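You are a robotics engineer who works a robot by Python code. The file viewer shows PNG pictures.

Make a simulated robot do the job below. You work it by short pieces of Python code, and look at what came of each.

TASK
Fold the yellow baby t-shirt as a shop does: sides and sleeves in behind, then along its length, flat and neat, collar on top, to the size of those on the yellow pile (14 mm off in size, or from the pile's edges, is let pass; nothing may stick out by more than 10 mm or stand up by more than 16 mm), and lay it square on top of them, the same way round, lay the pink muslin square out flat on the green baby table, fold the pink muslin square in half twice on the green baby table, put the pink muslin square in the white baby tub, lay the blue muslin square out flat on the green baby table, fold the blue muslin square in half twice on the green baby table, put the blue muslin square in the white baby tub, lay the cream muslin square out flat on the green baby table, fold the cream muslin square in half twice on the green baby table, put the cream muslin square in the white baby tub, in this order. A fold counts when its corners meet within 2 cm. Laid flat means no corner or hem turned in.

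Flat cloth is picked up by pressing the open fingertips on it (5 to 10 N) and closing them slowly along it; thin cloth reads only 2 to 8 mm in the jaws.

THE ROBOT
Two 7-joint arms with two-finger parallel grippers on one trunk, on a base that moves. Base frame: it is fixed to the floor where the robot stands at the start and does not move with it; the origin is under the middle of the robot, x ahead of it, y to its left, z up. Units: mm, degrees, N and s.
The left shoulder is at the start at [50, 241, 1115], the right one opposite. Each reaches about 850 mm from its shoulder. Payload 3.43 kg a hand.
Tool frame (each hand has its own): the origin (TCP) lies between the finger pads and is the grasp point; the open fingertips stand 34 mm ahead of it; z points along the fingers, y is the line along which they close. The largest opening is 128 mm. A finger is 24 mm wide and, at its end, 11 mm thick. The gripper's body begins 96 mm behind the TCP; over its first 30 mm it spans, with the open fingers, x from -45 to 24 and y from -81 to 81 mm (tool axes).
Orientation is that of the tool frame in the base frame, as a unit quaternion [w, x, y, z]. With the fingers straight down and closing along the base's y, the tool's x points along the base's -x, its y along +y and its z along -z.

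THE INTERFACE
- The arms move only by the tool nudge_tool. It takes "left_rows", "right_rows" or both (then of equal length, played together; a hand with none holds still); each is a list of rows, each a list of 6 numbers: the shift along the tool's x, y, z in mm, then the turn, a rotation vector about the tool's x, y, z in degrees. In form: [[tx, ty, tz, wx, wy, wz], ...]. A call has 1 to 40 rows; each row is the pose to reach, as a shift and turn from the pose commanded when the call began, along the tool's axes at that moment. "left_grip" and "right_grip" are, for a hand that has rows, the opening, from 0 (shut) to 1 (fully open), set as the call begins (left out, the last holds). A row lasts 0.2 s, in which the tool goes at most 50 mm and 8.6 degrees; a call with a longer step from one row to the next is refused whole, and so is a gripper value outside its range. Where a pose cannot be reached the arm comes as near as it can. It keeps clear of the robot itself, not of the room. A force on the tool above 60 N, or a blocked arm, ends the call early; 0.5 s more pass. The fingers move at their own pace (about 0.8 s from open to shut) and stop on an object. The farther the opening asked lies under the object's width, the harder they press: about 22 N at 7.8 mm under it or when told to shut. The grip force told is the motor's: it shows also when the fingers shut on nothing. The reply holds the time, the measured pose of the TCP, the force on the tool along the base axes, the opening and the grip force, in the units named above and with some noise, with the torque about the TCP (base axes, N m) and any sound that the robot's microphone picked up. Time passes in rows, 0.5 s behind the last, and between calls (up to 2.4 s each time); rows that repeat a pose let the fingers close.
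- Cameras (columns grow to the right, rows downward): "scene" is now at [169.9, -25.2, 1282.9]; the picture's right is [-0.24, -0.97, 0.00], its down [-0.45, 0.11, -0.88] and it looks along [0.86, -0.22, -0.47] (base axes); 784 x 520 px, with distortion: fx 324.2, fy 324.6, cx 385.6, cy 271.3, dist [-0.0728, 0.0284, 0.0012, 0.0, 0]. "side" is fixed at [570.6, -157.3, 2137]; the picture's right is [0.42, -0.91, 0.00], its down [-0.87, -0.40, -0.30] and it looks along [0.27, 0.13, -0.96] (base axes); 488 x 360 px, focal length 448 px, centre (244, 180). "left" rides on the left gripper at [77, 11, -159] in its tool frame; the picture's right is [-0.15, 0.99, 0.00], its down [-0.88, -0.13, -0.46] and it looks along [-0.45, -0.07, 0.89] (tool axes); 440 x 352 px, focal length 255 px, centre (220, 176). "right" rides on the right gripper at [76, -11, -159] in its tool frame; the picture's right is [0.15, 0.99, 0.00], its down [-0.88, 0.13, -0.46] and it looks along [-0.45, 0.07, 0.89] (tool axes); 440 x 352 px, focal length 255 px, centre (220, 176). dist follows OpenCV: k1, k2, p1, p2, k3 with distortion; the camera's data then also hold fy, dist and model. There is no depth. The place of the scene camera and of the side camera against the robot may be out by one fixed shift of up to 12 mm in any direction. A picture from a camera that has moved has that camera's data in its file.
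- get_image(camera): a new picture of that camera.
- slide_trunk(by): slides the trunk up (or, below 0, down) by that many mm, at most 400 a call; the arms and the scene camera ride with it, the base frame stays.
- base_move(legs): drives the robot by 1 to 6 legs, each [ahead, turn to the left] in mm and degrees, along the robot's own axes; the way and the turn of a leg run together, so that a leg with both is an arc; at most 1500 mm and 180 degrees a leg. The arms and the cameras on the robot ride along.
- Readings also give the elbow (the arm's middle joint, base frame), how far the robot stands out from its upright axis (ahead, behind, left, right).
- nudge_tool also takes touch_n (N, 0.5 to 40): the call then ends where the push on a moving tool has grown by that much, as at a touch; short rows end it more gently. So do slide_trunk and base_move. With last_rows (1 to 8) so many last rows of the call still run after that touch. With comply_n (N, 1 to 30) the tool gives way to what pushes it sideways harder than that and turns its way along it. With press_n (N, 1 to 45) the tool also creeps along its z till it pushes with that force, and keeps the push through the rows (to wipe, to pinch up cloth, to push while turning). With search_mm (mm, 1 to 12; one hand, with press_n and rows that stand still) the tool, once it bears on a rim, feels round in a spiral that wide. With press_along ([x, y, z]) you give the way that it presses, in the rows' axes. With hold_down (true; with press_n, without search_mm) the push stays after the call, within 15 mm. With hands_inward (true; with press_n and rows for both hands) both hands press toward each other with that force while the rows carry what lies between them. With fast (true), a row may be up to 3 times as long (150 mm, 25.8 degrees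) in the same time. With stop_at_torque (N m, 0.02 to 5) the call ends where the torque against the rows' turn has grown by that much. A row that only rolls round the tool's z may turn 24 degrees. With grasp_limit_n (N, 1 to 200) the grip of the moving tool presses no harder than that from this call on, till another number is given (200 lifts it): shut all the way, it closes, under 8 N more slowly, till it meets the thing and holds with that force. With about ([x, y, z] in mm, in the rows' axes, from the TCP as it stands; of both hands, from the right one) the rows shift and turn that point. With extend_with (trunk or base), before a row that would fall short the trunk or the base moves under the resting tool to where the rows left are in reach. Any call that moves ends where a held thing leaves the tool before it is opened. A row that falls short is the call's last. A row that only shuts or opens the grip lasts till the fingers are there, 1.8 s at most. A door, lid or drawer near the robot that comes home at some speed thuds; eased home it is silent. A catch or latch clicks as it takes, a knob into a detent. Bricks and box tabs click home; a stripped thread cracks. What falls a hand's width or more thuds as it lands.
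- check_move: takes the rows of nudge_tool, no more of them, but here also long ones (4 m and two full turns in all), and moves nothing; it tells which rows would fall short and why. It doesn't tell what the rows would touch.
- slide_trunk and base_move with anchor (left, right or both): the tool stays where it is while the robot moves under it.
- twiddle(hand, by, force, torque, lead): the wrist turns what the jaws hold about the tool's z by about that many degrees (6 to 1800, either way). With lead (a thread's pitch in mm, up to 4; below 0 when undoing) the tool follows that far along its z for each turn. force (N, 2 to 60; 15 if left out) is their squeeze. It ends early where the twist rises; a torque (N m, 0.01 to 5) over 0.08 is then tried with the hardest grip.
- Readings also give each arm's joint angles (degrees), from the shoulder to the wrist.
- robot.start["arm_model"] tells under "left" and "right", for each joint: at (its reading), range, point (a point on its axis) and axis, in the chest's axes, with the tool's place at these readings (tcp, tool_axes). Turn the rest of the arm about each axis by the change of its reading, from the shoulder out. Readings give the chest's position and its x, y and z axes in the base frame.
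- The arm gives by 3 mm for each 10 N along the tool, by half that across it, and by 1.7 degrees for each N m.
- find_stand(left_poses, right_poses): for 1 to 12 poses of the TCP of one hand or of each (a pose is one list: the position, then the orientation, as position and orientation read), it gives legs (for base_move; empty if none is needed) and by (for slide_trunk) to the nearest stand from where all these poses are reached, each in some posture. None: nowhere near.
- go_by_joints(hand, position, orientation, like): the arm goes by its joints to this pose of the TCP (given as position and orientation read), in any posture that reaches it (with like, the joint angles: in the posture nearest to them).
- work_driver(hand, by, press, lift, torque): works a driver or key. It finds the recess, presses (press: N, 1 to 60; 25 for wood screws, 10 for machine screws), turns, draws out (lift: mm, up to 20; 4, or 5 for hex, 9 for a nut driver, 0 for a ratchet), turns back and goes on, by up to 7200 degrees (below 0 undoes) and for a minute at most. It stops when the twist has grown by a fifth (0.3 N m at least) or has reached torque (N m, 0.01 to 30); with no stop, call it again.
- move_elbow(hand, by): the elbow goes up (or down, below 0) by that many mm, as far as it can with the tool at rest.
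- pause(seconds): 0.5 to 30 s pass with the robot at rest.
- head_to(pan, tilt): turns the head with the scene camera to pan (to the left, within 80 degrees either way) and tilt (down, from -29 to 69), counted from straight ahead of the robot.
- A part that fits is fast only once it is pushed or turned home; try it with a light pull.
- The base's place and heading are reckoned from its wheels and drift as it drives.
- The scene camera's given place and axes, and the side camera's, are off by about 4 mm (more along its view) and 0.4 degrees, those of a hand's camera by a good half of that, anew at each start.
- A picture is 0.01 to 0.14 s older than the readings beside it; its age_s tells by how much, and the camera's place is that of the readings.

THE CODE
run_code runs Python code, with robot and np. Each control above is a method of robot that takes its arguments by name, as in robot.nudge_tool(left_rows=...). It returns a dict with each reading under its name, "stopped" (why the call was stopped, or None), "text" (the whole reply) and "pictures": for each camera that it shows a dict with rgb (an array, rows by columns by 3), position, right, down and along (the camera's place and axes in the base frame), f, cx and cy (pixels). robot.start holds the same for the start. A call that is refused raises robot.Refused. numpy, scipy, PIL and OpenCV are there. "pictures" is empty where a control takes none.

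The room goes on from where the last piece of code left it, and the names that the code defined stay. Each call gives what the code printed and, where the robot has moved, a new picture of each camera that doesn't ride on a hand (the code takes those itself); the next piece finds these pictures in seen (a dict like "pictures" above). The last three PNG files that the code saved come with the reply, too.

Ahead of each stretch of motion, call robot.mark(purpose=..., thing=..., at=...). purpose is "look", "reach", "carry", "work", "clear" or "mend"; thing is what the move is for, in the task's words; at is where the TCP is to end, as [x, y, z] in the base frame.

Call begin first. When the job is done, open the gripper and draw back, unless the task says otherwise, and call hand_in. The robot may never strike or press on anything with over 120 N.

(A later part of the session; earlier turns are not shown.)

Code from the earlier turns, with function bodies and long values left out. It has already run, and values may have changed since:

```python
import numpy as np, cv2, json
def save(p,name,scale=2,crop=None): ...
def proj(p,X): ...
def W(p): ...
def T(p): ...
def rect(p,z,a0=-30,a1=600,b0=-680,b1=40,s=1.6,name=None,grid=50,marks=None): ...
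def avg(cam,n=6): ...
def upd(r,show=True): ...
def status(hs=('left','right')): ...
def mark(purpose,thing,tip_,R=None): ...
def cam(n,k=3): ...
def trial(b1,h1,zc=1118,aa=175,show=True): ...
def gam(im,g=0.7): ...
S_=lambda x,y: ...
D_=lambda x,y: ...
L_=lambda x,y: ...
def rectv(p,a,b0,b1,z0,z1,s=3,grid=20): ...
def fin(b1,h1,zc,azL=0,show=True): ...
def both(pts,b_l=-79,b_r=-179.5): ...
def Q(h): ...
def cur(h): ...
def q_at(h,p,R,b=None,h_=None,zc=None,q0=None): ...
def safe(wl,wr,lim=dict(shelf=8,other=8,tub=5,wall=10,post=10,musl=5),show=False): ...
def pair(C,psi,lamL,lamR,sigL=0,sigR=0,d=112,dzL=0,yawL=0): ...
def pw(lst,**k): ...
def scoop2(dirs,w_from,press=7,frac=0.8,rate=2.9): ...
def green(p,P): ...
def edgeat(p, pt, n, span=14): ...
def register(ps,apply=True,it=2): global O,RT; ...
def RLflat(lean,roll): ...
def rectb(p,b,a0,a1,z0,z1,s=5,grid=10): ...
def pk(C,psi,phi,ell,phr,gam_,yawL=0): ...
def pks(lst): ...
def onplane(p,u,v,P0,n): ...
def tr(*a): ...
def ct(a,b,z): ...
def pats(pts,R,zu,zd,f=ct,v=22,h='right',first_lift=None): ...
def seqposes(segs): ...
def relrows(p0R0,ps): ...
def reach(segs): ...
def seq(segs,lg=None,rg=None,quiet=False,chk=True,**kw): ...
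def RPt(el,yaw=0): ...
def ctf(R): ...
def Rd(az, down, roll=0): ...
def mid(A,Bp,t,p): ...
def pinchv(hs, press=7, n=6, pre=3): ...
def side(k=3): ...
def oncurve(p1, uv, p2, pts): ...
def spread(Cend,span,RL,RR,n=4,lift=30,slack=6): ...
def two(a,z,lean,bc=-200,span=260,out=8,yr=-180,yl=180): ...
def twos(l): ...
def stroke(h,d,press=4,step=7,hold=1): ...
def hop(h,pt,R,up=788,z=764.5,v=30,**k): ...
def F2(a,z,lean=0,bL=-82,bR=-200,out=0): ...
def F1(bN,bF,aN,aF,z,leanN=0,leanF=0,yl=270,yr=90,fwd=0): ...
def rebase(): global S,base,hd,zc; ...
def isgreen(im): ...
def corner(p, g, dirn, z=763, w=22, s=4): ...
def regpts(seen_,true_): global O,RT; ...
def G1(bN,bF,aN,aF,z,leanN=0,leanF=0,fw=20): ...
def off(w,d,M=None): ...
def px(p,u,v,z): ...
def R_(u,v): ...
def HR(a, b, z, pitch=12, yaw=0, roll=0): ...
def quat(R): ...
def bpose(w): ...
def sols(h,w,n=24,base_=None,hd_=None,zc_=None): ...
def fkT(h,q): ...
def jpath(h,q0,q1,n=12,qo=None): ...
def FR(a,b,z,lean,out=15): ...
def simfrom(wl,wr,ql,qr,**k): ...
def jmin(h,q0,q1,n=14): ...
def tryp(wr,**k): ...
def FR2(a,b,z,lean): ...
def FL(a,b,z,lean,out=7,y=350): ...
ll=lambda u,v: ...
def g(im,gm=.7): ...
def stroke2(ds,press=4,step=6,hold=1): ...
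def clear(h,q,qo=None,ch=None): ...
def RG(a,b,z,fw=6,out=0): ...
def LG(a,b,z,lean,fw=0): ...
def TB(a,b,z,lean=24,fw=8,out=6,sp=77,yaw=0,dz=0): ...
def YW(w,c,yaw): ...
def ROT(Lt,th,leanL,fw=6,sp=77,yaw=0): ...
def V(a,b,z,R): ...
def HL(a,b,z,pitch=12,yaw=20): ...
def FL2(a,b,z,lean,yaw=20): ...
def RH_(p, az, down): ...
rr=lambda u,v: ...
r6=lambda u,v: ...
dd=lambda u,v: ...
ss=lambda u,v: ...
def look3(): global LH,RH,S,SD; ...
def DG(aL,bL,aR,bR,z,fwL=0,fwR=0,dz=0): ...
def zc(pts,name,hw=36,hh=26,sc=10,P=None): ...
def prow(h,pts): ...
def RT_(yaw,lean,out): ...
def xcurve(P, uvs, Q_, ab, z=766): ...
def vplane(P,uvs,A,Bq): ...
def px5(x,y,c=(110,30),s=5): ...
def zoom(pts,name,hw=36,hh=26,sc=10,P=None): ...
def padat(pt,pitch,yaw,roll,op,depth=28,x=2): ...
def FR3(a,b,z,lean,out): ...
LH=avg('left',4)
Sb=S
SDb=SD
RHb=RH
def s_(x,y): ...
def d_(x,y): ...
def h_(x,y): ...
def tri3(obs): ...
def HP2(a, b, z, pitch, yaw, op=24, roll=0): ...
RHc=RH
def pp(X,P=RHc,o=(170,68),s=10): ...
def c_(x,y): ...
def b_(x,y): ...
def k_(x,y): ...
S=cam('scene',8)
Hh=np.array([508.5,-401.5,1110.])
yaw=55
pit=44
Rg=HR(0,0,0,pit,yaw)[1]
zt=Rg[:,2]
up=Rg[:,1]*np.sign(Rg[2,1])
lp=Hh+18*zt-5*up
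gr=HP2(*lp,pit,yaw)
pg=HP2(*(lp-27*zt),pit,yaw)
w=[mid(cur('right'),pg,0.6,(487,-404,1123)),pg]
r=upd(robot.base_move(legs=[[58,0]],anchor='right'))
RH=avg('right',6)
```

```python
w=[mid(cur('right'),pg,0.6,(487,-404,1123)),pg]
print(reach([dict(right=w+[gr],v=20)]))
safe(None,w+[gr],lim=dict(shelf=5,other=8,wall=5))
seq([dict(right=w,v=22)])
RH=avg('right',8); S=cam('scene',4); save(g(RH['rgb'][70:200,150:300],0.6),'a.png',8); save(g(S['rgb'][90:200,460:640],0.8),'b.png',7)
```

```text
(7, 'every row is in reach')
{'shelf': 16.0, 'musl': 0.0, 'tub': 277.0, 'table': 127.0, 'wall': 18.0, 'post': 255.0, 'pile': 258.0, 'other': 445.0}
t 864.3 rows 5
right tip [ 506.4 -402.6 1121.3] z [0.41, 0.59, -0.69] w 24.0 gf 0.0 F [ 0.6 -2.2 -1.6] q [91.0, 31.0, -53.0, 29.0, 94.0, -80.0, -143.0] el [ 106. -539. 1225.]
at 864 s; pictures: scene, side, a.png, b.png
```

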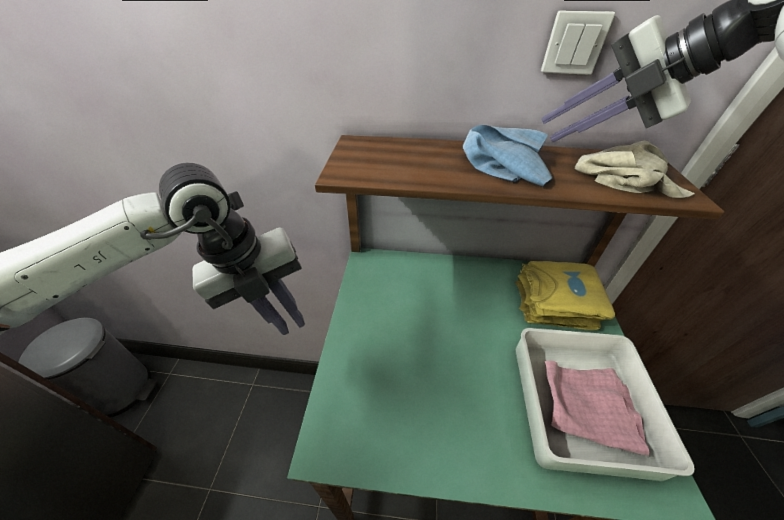

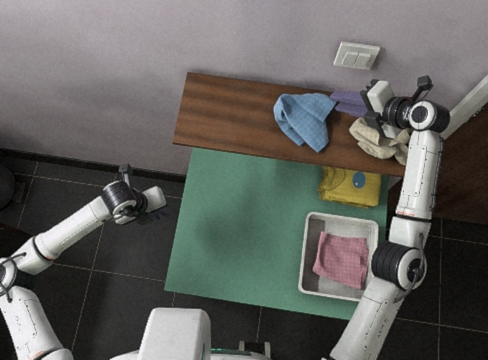

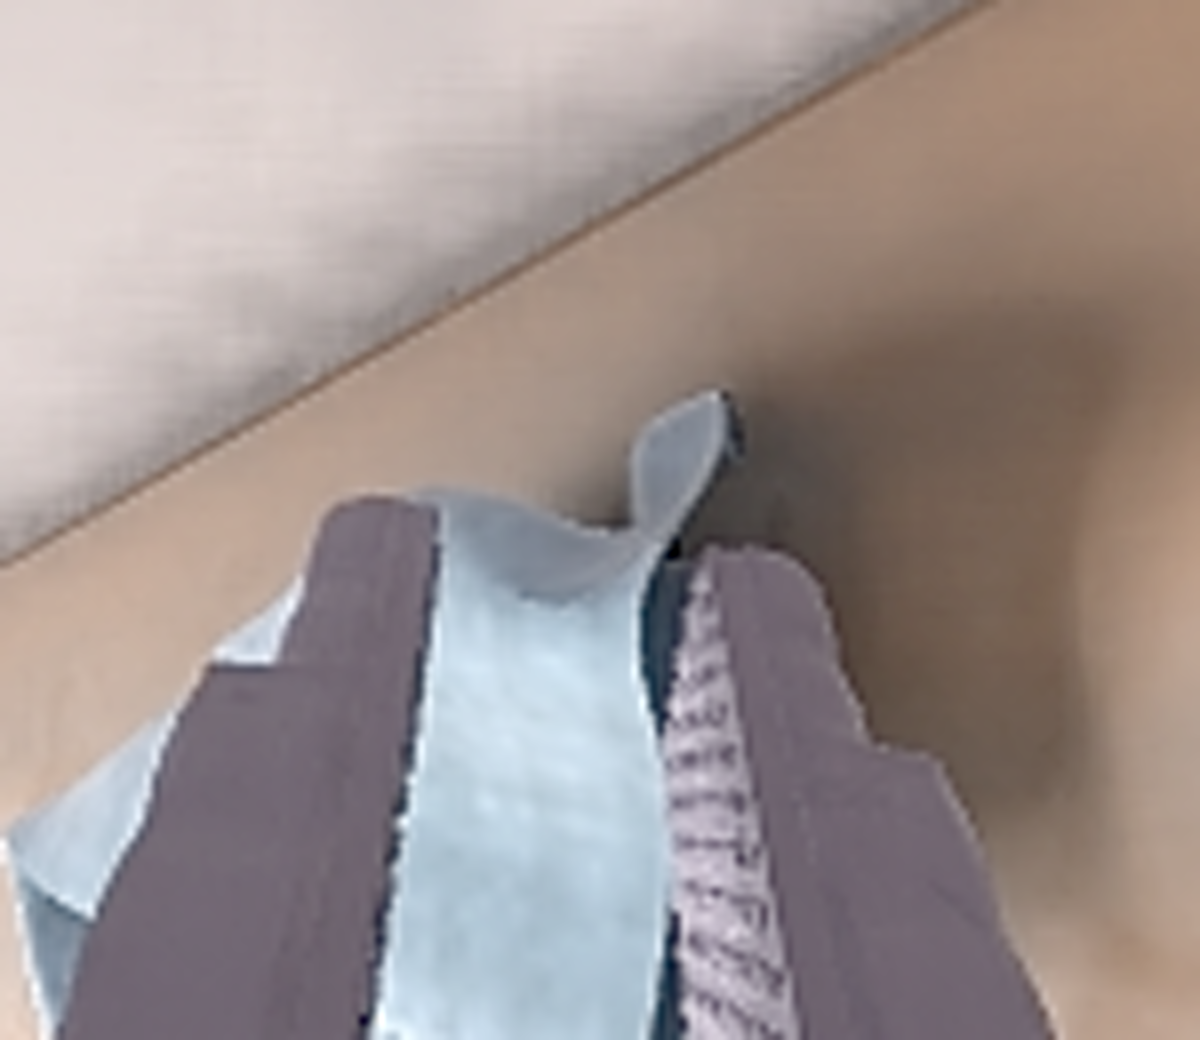

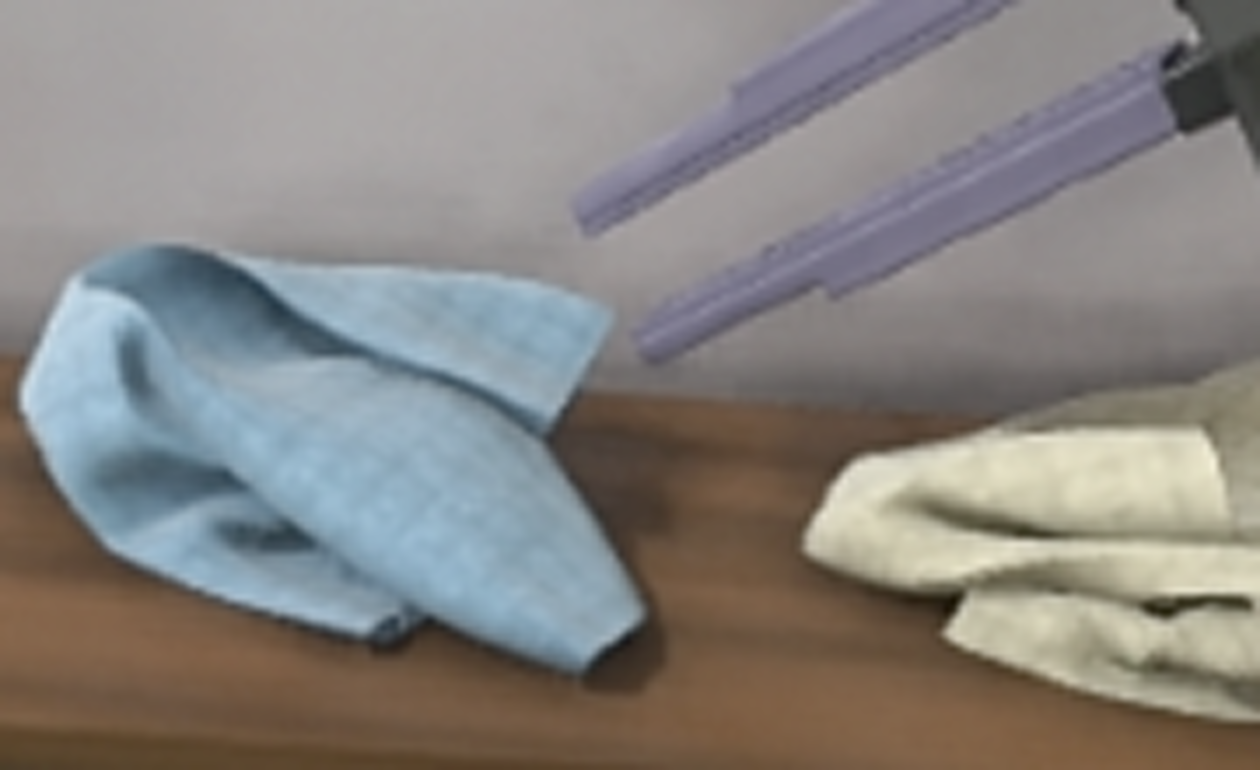

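```python
RHd=avg('right',16)
def e_(x,y): return (150+x/8-0.5,70+y/8-0.5)
print('curl tip',tri3([(RHc,c_(503,95)),(RHd,e_(722,392))]))
print('tip',tri3([(RHc,c_(380,212)),(RHd,e_(668,538))]), proj(RHd,W(np.array([517.5,-406,1110.2])))[0],e_(668,538))
print('curl end',tri3([(RHc,c_(582,222)),(RHd,e_(735,455))]))
save(g(RHd['rgb'][108:158,212:257],0.5),'a.png',22)
print(T(RHd['position']))
```

```text
curl tip (array([ 532.9, -401.9, 1087.6]), [0.1, 0.1])
tip (array([ 516.6, -407.8, 1109.7]), [0.7, 0.7]) [230.2 136.7] (233.0, 136.75)
curl end (array([ 528.7, -388.5, 1071.6]), [0.6, 0.6])
[ 494.1 -553.8 1265.2]
at 864 s; pictures: a.png
```

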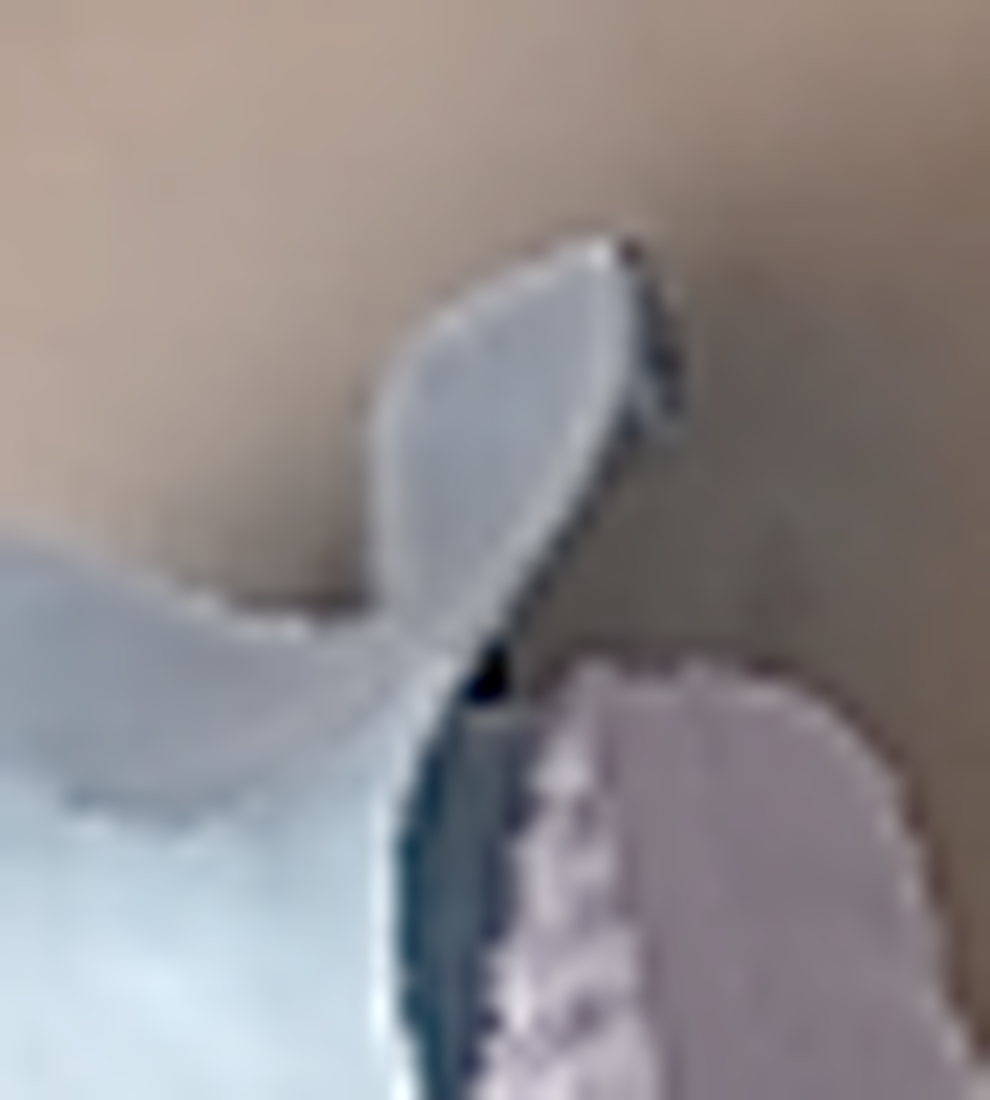

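```python
xr=np.array([0.819,-0.574,0])
lp2=lp+5*xr-1.5*up+2*zt
gr=HP2(*lp2,pit,yaw); g0=HP2(*(lp2-19*zt),pit,yaw)
safe(None,[g0,gr],lim=dict(shelf=5,other=8,wall=5))
mark('reach','blue muslin square',gr[0],gr[1])
seq([dict(right=[g0,gr],v=9)])
RH=avg('right',8); S=cam('scene',4); save(g(RH['rgb'][90:220,150:300],0.6),'a.png',8); save(g(S['rgb'][90:200,460:640],0.8),'b.png',7)
```

```text
{'shelf': 14.0, 'musl': 0.0, 'tub': 336.0, 'table': 127.0, 'wall': 13.0, 'post': 255.0, 'pile': 256.0, 'other': 452.0}
t 865.7 rows 6
right tip [ 522.6 -389.5 1100.6] z [0.42, 0.59, -0.69] w 24.0 gf 0.0 F [ 0.  -2.3 -1.9] q [93.0, 25.0, -53.0, 16.0, 93.0, -78.0, -150.0] el [ 118. -505. 1234.]
at 866 s; pictures: scene, side, a.png, b.png
```

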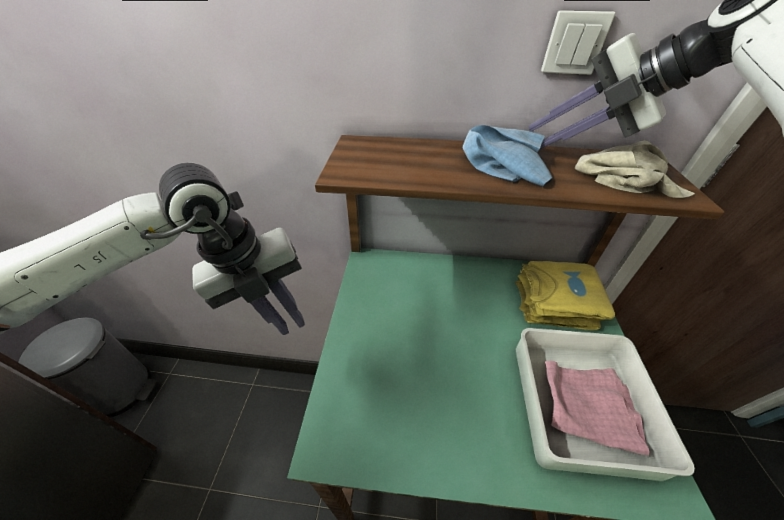

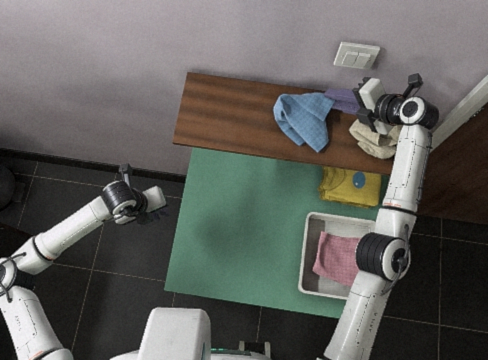

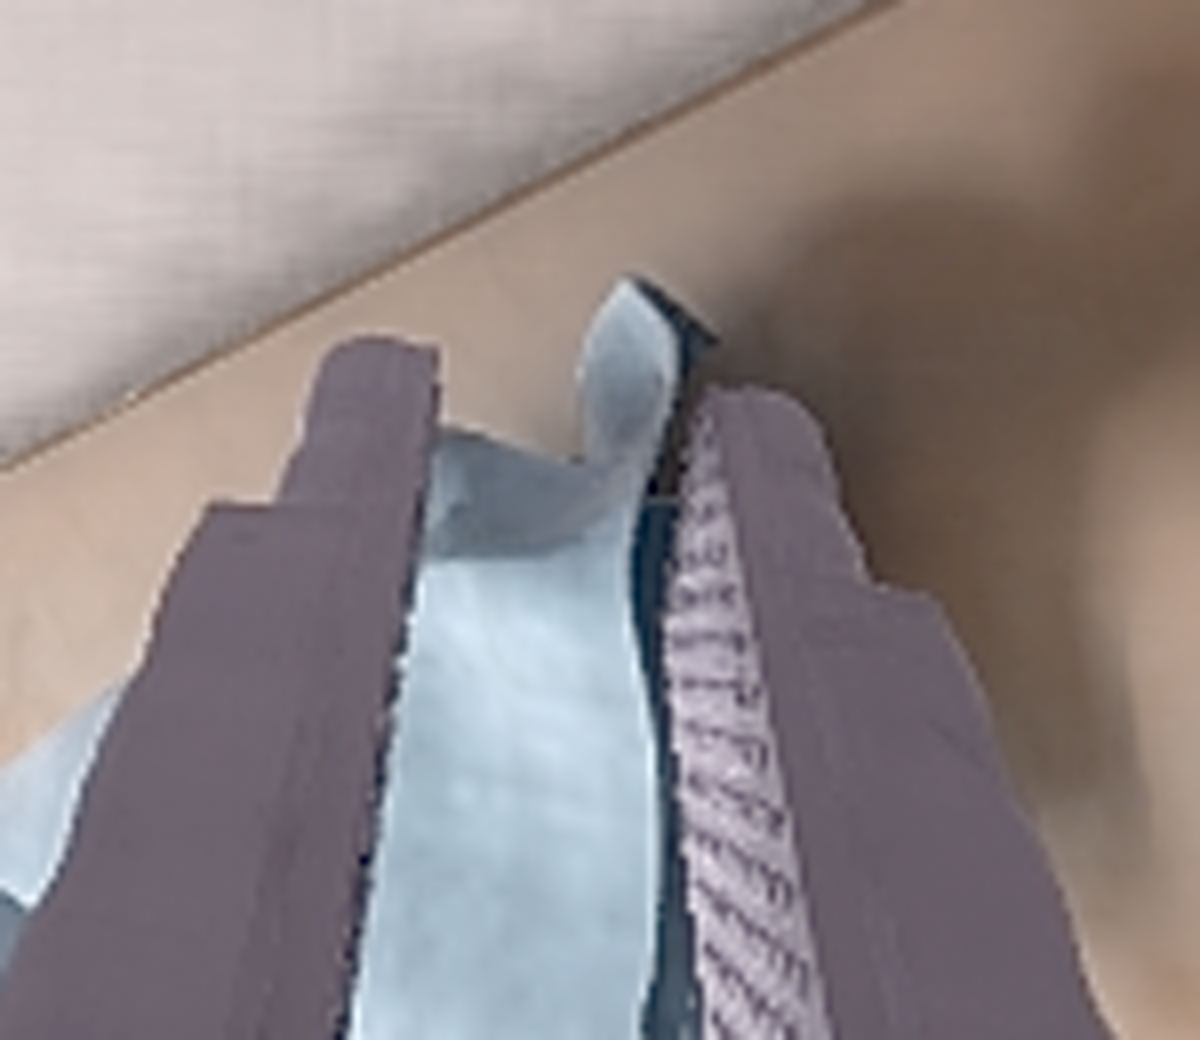

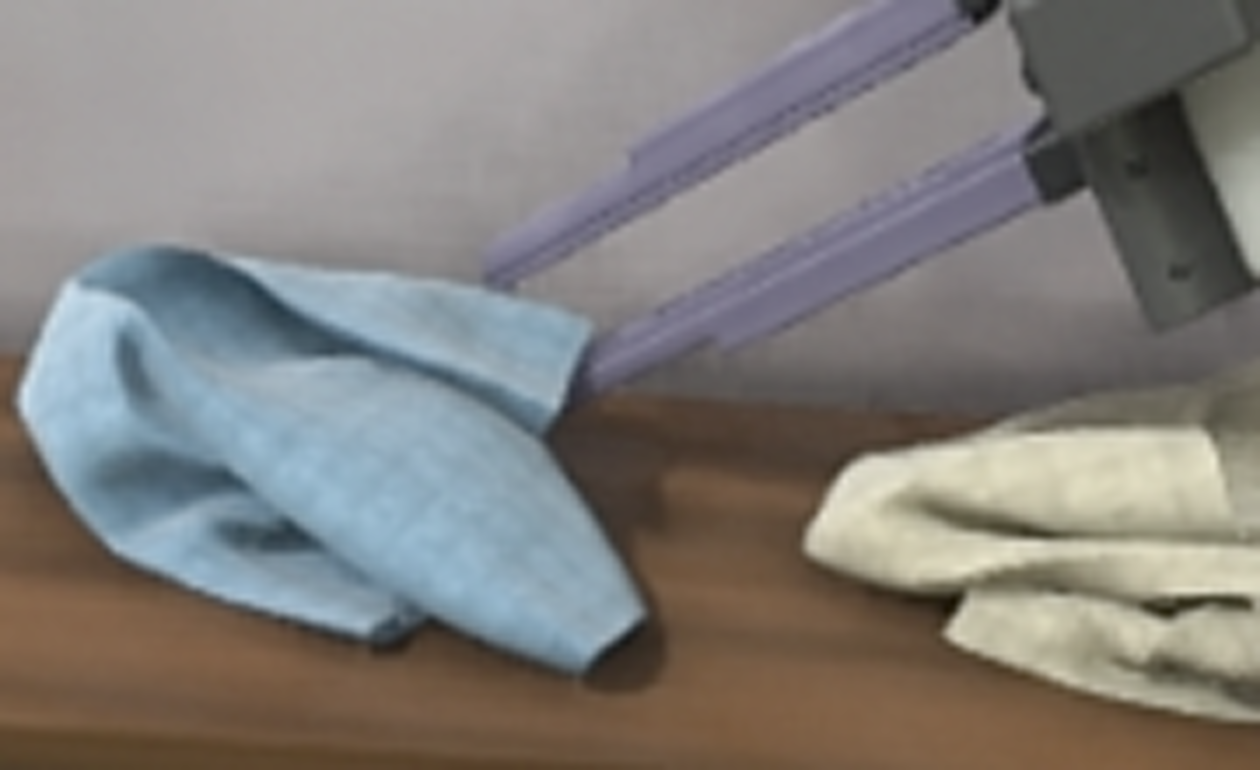

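```python
c=cur('right')
g1=(c[0]+3*zt,c[1])
seq([dict(right=[g1],v=3,hold=4)],rg=0)
mark('carry','blue muslin square',(480,-385,1150),c[1])
w=[(c[0]+np.array([-8,-2,18]),c[1]),HR(475,-385,1160,48,42)]
safe(None,w,lim=dict(shelf=5,other=8,wall=5))
seq([dict(right=w,v=22)])
RH=avg('right',6); S=cam('scene',4); save(g(RH['rgb'],0.7),'a.png',3); save(g(S['rgb'][60:210,440:640],0.8),'b.png',6)
```

```text
t 867.2 rows 7
right tip [ 523.5 -387.6 1098.8] z [0.42, 0.59, -0.69] w 1.8 gf 22.6 F [-0.  -2.2 -1.3] q [93.0, 24.0, -53.0, 16.0, 93.0, -78.0, -150.0] el [ 118. -502. 1235.]
{'shelf': 12.0, 'musl': 0.0, 'tub': 336.0, 'table': 127.0, 'wall': 13.0, 'post': 255.0, 'pile': 255.0, 'other': 449.0}
t 868.9 rows 6
right tip [ 474.7 -385.2 1160.1] z [0.5, 0.45, -0.74] w 1.8 gf 21.9 F [ 0.8 -1.5 -1.6] q [91.0, 41.0, -58.0, 60.0, 87.0, -78.0, -109.0] el [  84. -584. 1223.]
at 869 s; pictures: scene, side, a.png, b.png
```

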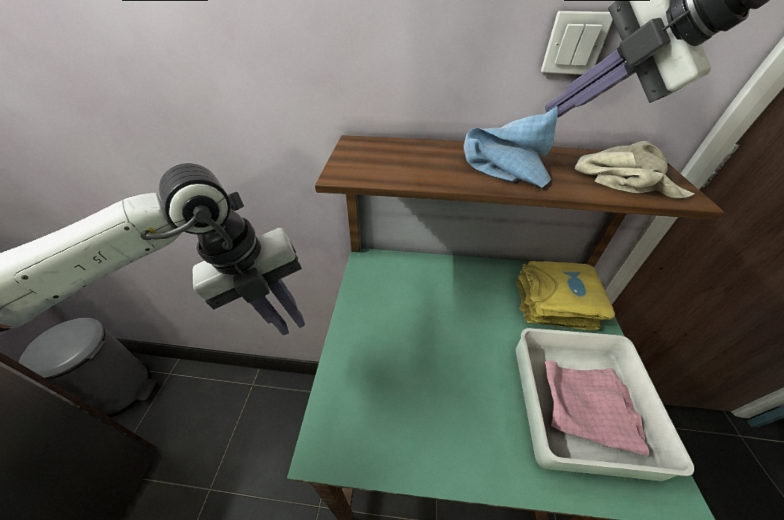

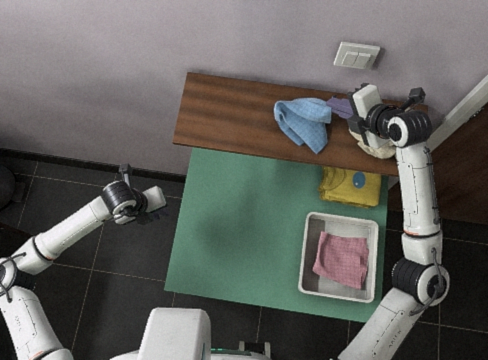

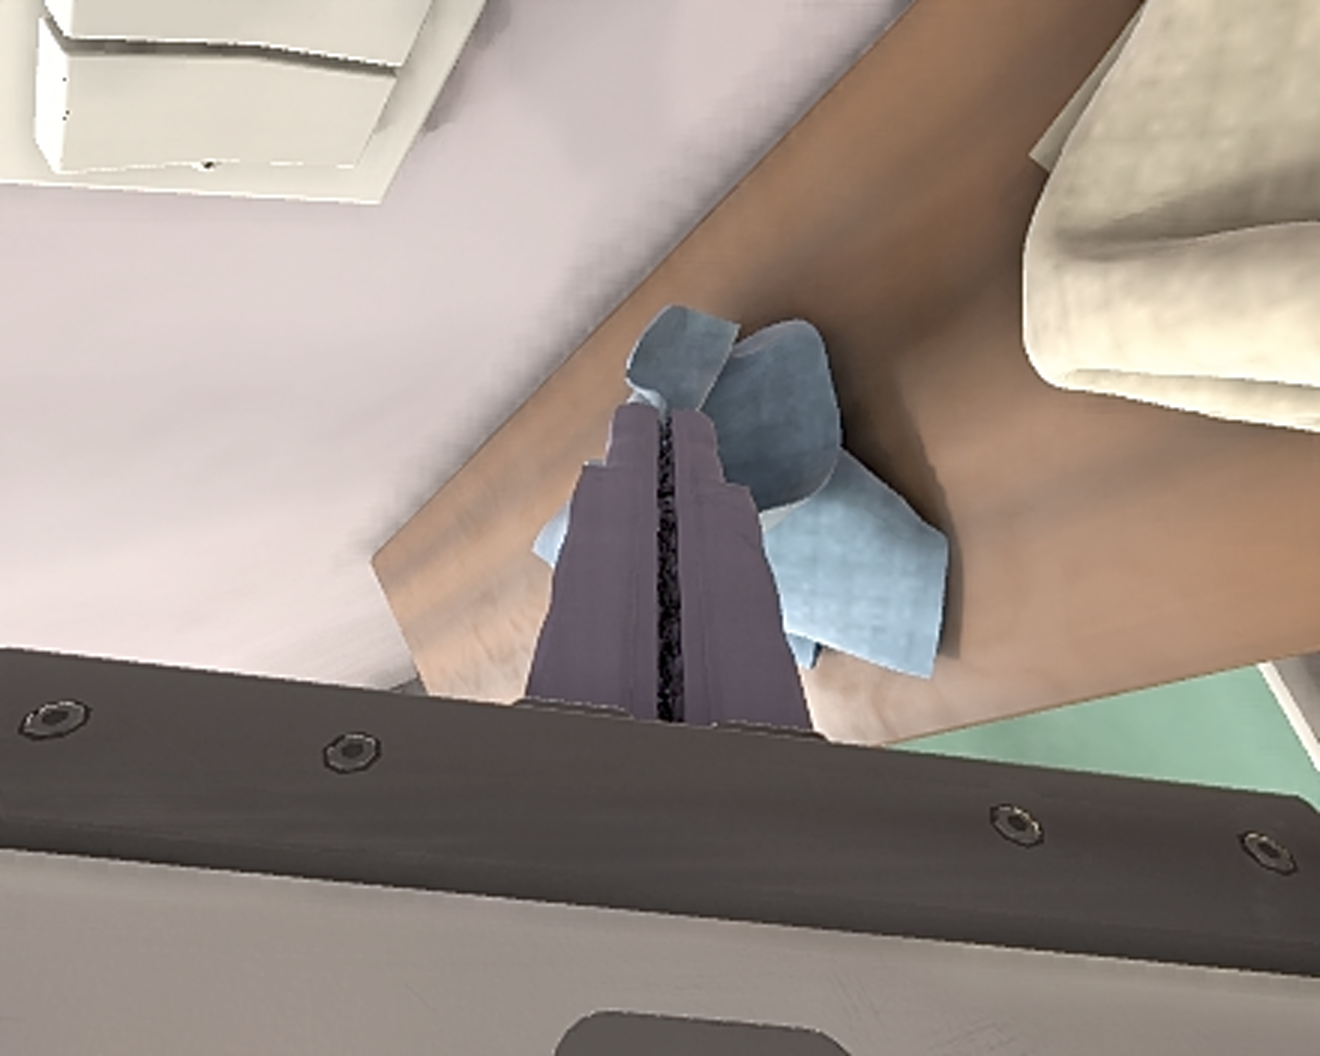

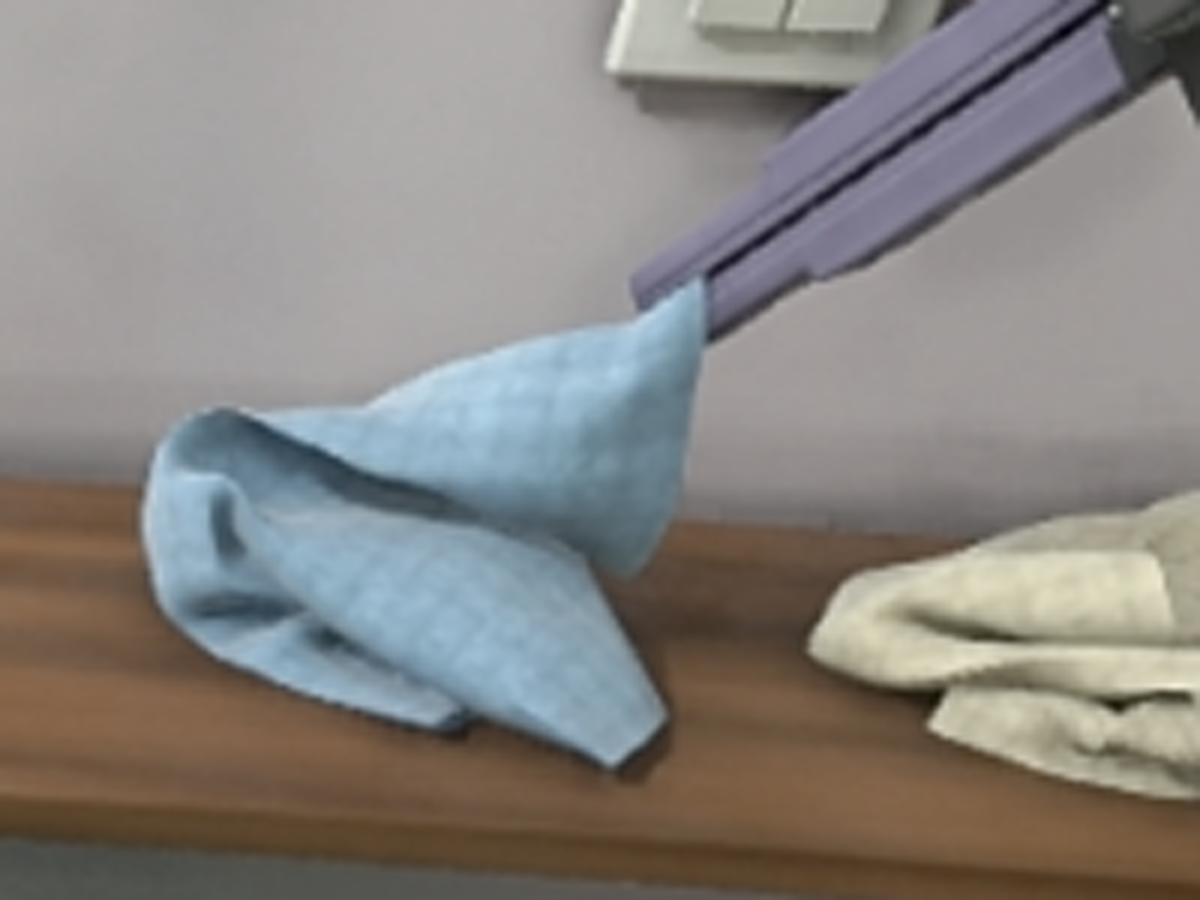

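```python
w=[HR(400,-350,1215,55,32),HR(270,-300,1235,62,20),HR(150,-262,1215,68,10),HR(90,-250,1195,70,5)]
print(reach([dict(right=w,v=35)]))
safe(None,w,show=True)
```

```text
(15, 'every row is in reach')
0 0.0 e 0.0 0.0 [ 83  45 -91 102 -95  74  81] [  95   42  -67   60   93  -75 -109] [75, 22, 356, 127, 61, 255, 316, 449]
0 1.0 e 0.0 0.0 [ 84  45 -92 102 -94  73  81] [111  44 -81  77  95 -82 -80] [101, 79, 389, 127, 135, 255, 376, 394]
1 1.0 e 0.0 0.0 [ 84  45 -92 102 -94  73  81] [127  42 -89  98 102 -91 -46] [101, 152, 392, 127, 264, 255, 417, 313]
2 1.0 e 0.0 0.0 [ 84  45 -92 102 -94  73  81] [135  37 -89 112 113 -95 -16] [101, 236, 392, 127, 265, 255, 446, 267]
3 1.0 e 0.0 0.0 [ 84  45 -92 102 -94  73  81] [137  33 -85 120 119 -96   0] [101, 286, 383, 127, 265, 255, 446, 261]
{'shelf': 75.0, 'musl': 22.0, 'tub': 356.0, 'table': 127.0, 'wall': 61.0, 'post': 255.0, 'pile': 316.0, 'other': 261.0}
at 869 s; pictures: scene, side
```

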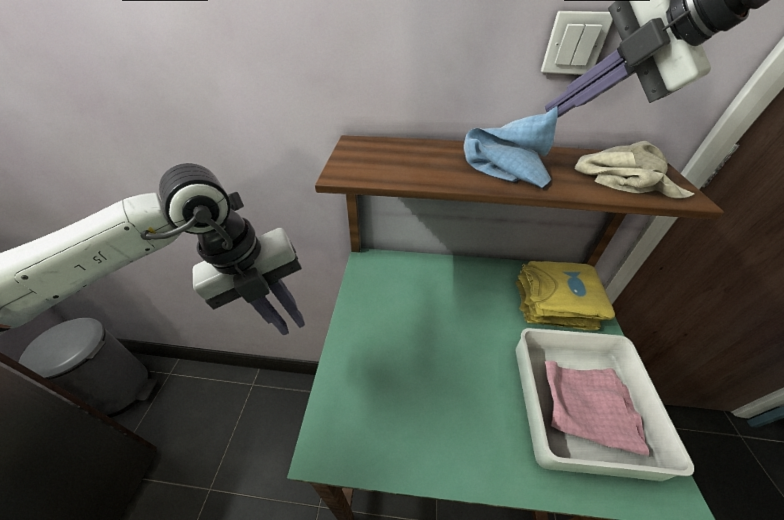

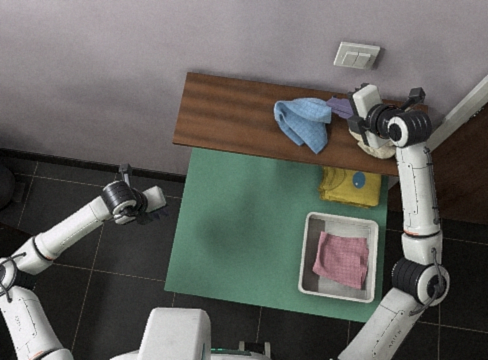

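```python
mark('carry','blue muslin square',w[-1][0],w[-1][1])
seq([dict(right=w,v=32)])
look3(); save(S,'a.png',2); save(LH,'b.png',2); save(RH,'c.png',2)
```

```text
t 872.6 rows 16
right tip [  89.7 -250.3 1194.8] z [0.34, 0.03, -0.94] w 1.8 gf 21.6 F [ 1.5 -0.9 -1.9] q [130.0, 32.0, -78.0, 120.0, 116.0, -101.0, 2.0] el [  41. -549. 1386.]
at 873 s; pictures: scene, side, a.png, b.png, c.png
```

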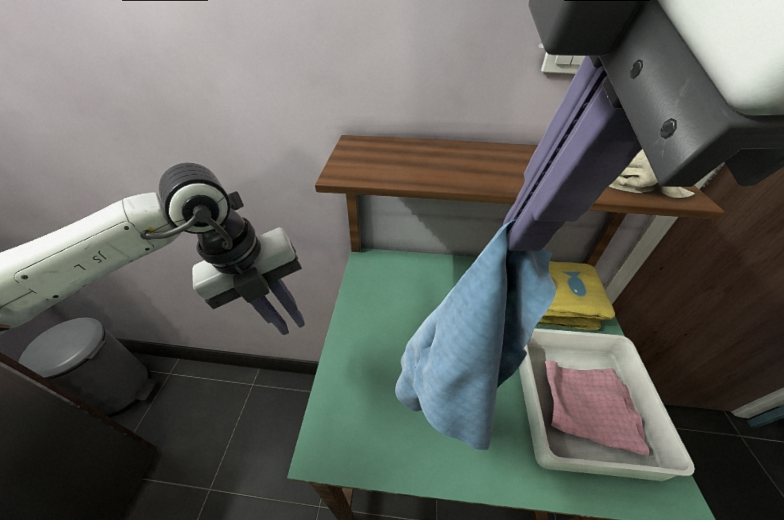

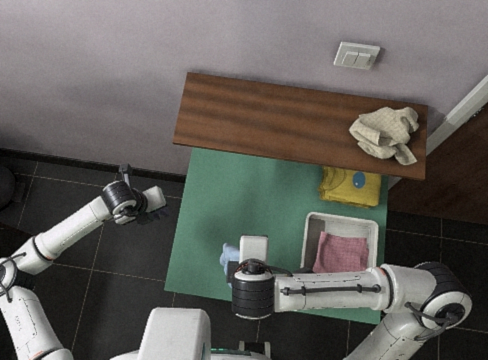

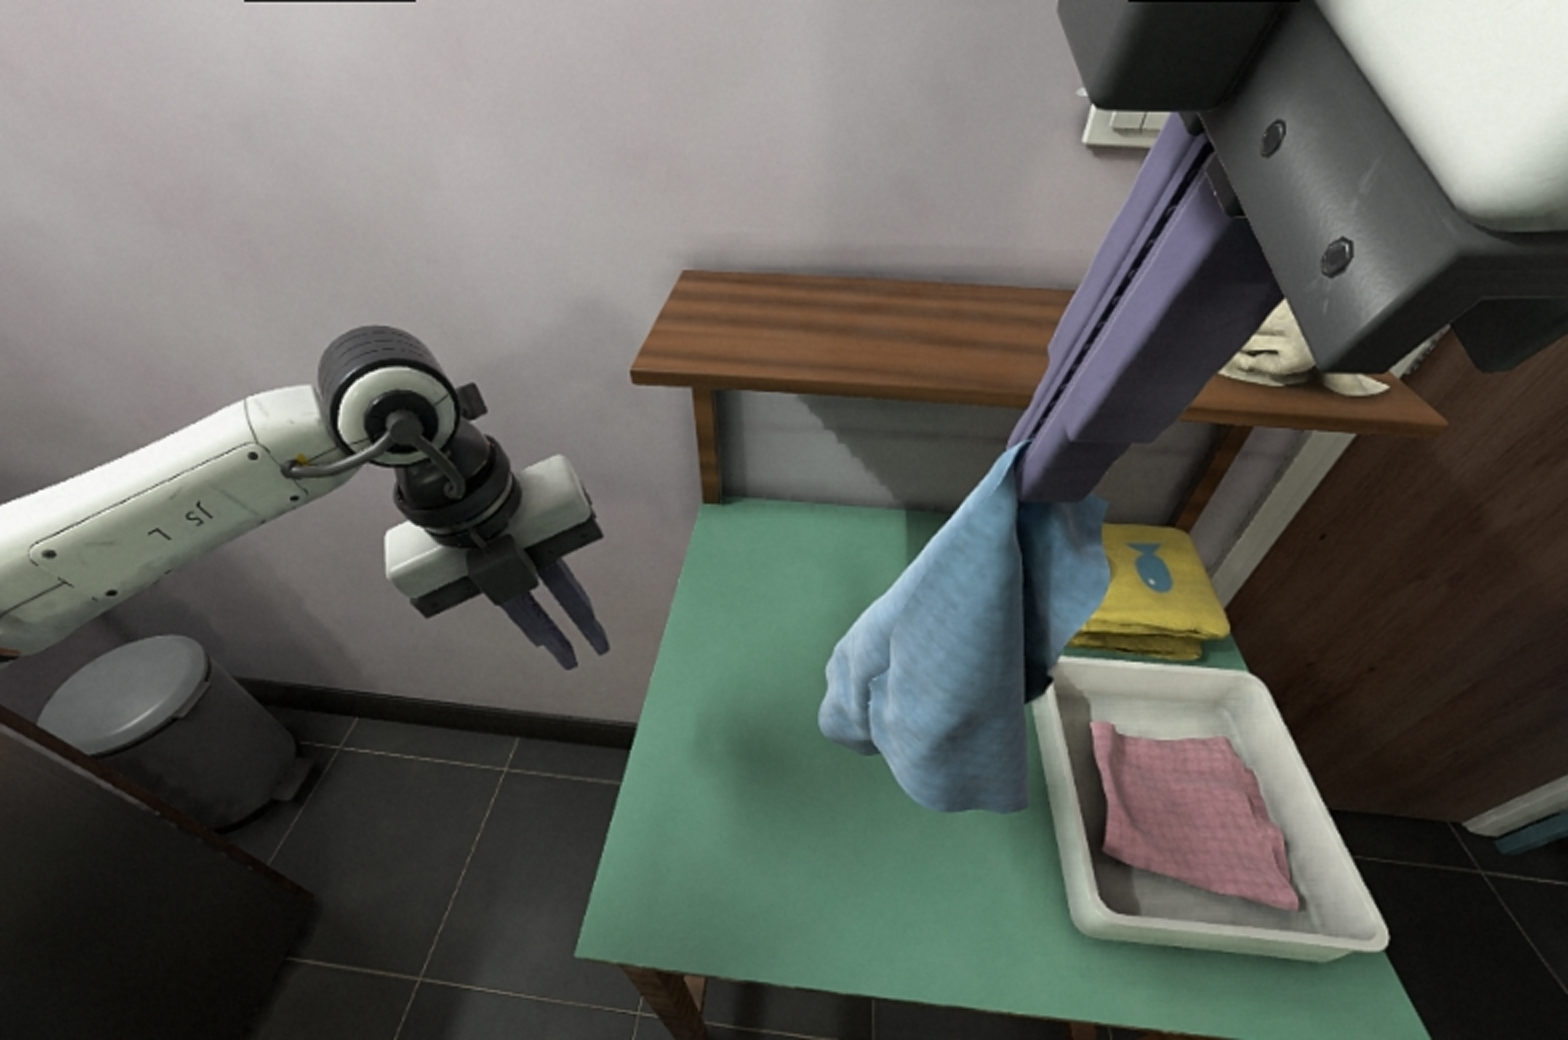

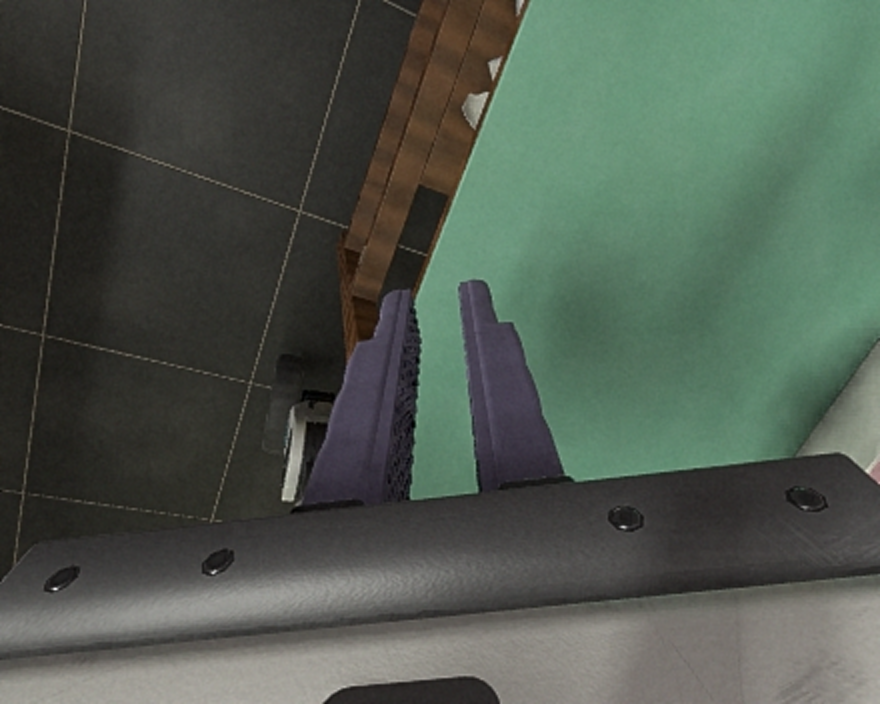

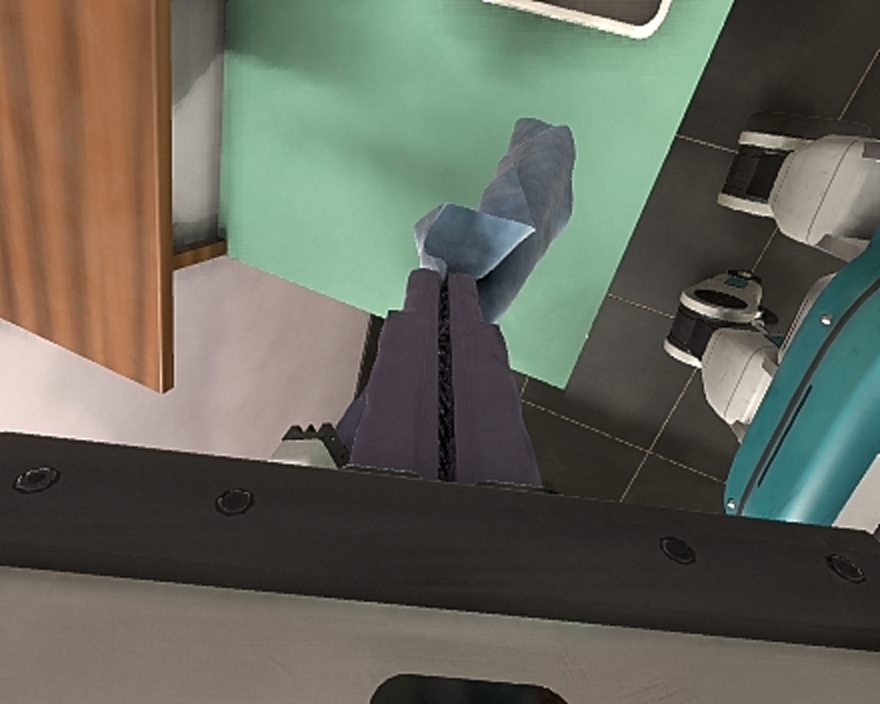

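```python
Lr=V(165,-95,955,Rd(-92,14))
wl=[mid(cur('left'),Lr,0.35,(195,0,925)),mid(cur('left'),Lr,0.7,(178,-40,950)),Lr]
wr=[HR(125,-252,1183,72,3),HR(165,-254,1165,74,1),HR(200,-255,1140,75,0)]
print(reach([dict(left=wl,right=wr,v=30)]))
safe(wl,wr,show=True)
```

```text
(21, 'every row is in reach')
0 0.0 e 0.0 0.0 [ 83  45 -91 102 -95  74  81] [137  33 -85 120 119 -96  -1] [101, 286, 383, 127, 265, 255, 446, 261]
0 1.0 e 0.0 0.0 [ 60  64 -69 118 -97  53  38] [134  33 -90 115 116 -95  -4] [162, 249, 372, 150, 327, 321, 438, 276]
1 1.0 e 0.0 0.0 [ 40  64 -54 110 -60  44 -39] [130  33 -94 110 112 -93  -9] [177, 206, 355, 171, 345, 330, 406, 271]
2 1.0 e 0.0 0.0 [ 44  48 -58  90 -42  63 -89] [126  32 -97 106 108 -91 -12] [124, 167, 321, 181, 317, 295, 372, 222]
{'shelf': 101.0, 'musl': 167.0, 'tub': 321.0, 'table': 127.0, 'wall': 265.0, 'post': 255.0, 'pile': 372.0, 'other': 222.0}
at 875 s; pictures: scene, side
```

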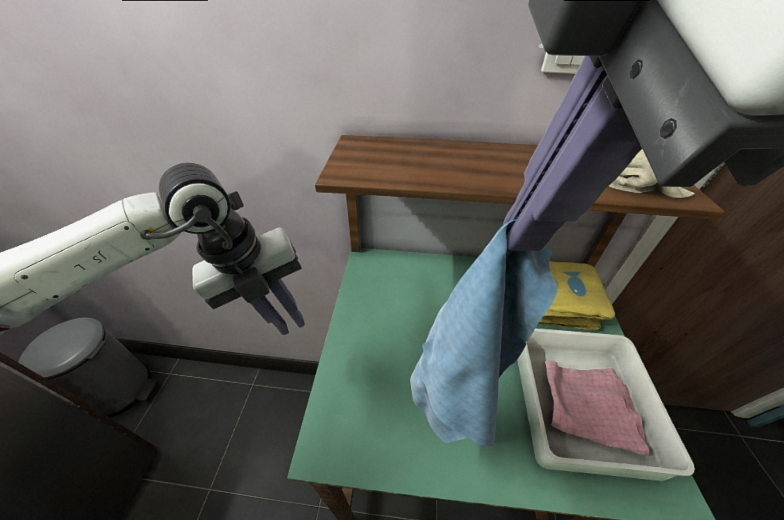

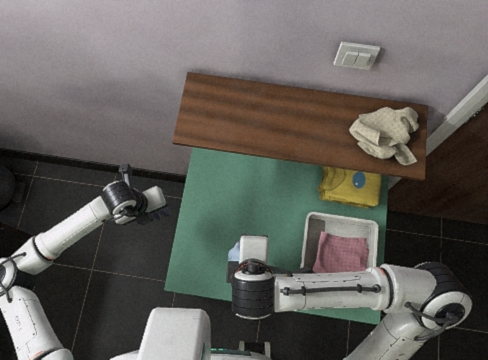

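```python
mark('reach','blue muslin square',Lr[0],Lr[1])
seq([dict(left=wl,right=wr,v=30)],lg=26)
look3(); save(S,'a.png',4,crop=(330,170,630,470)); save(LH,'b.png',3); save(RH,'c.png',2)
```

```text
t 880.0 rows 21
left tip [165.3 -95.2 955.5] z [-0.04, -0.97, -0.24] w 25.6 gf 0.1 F [-1.4 -0.2  1.4] q [35.0, 43.0, -43.0, 90.0, -53.0, 70.0, -82.0] el [-106.  273. 1022.]
right tip [ 199.6 -254.8 1139.6] z [0.26, 0.0, -0.97] w 1.8 gf 22.0 F [-0.  -0.1 -0.6] q [118.0, 32.0, -87.0, 106.0, 103.0, -98.0, -10.0] el [  74. -543. 1339.]
at 880 s; pictures: scene, side, a.png, b.png, c.png
```

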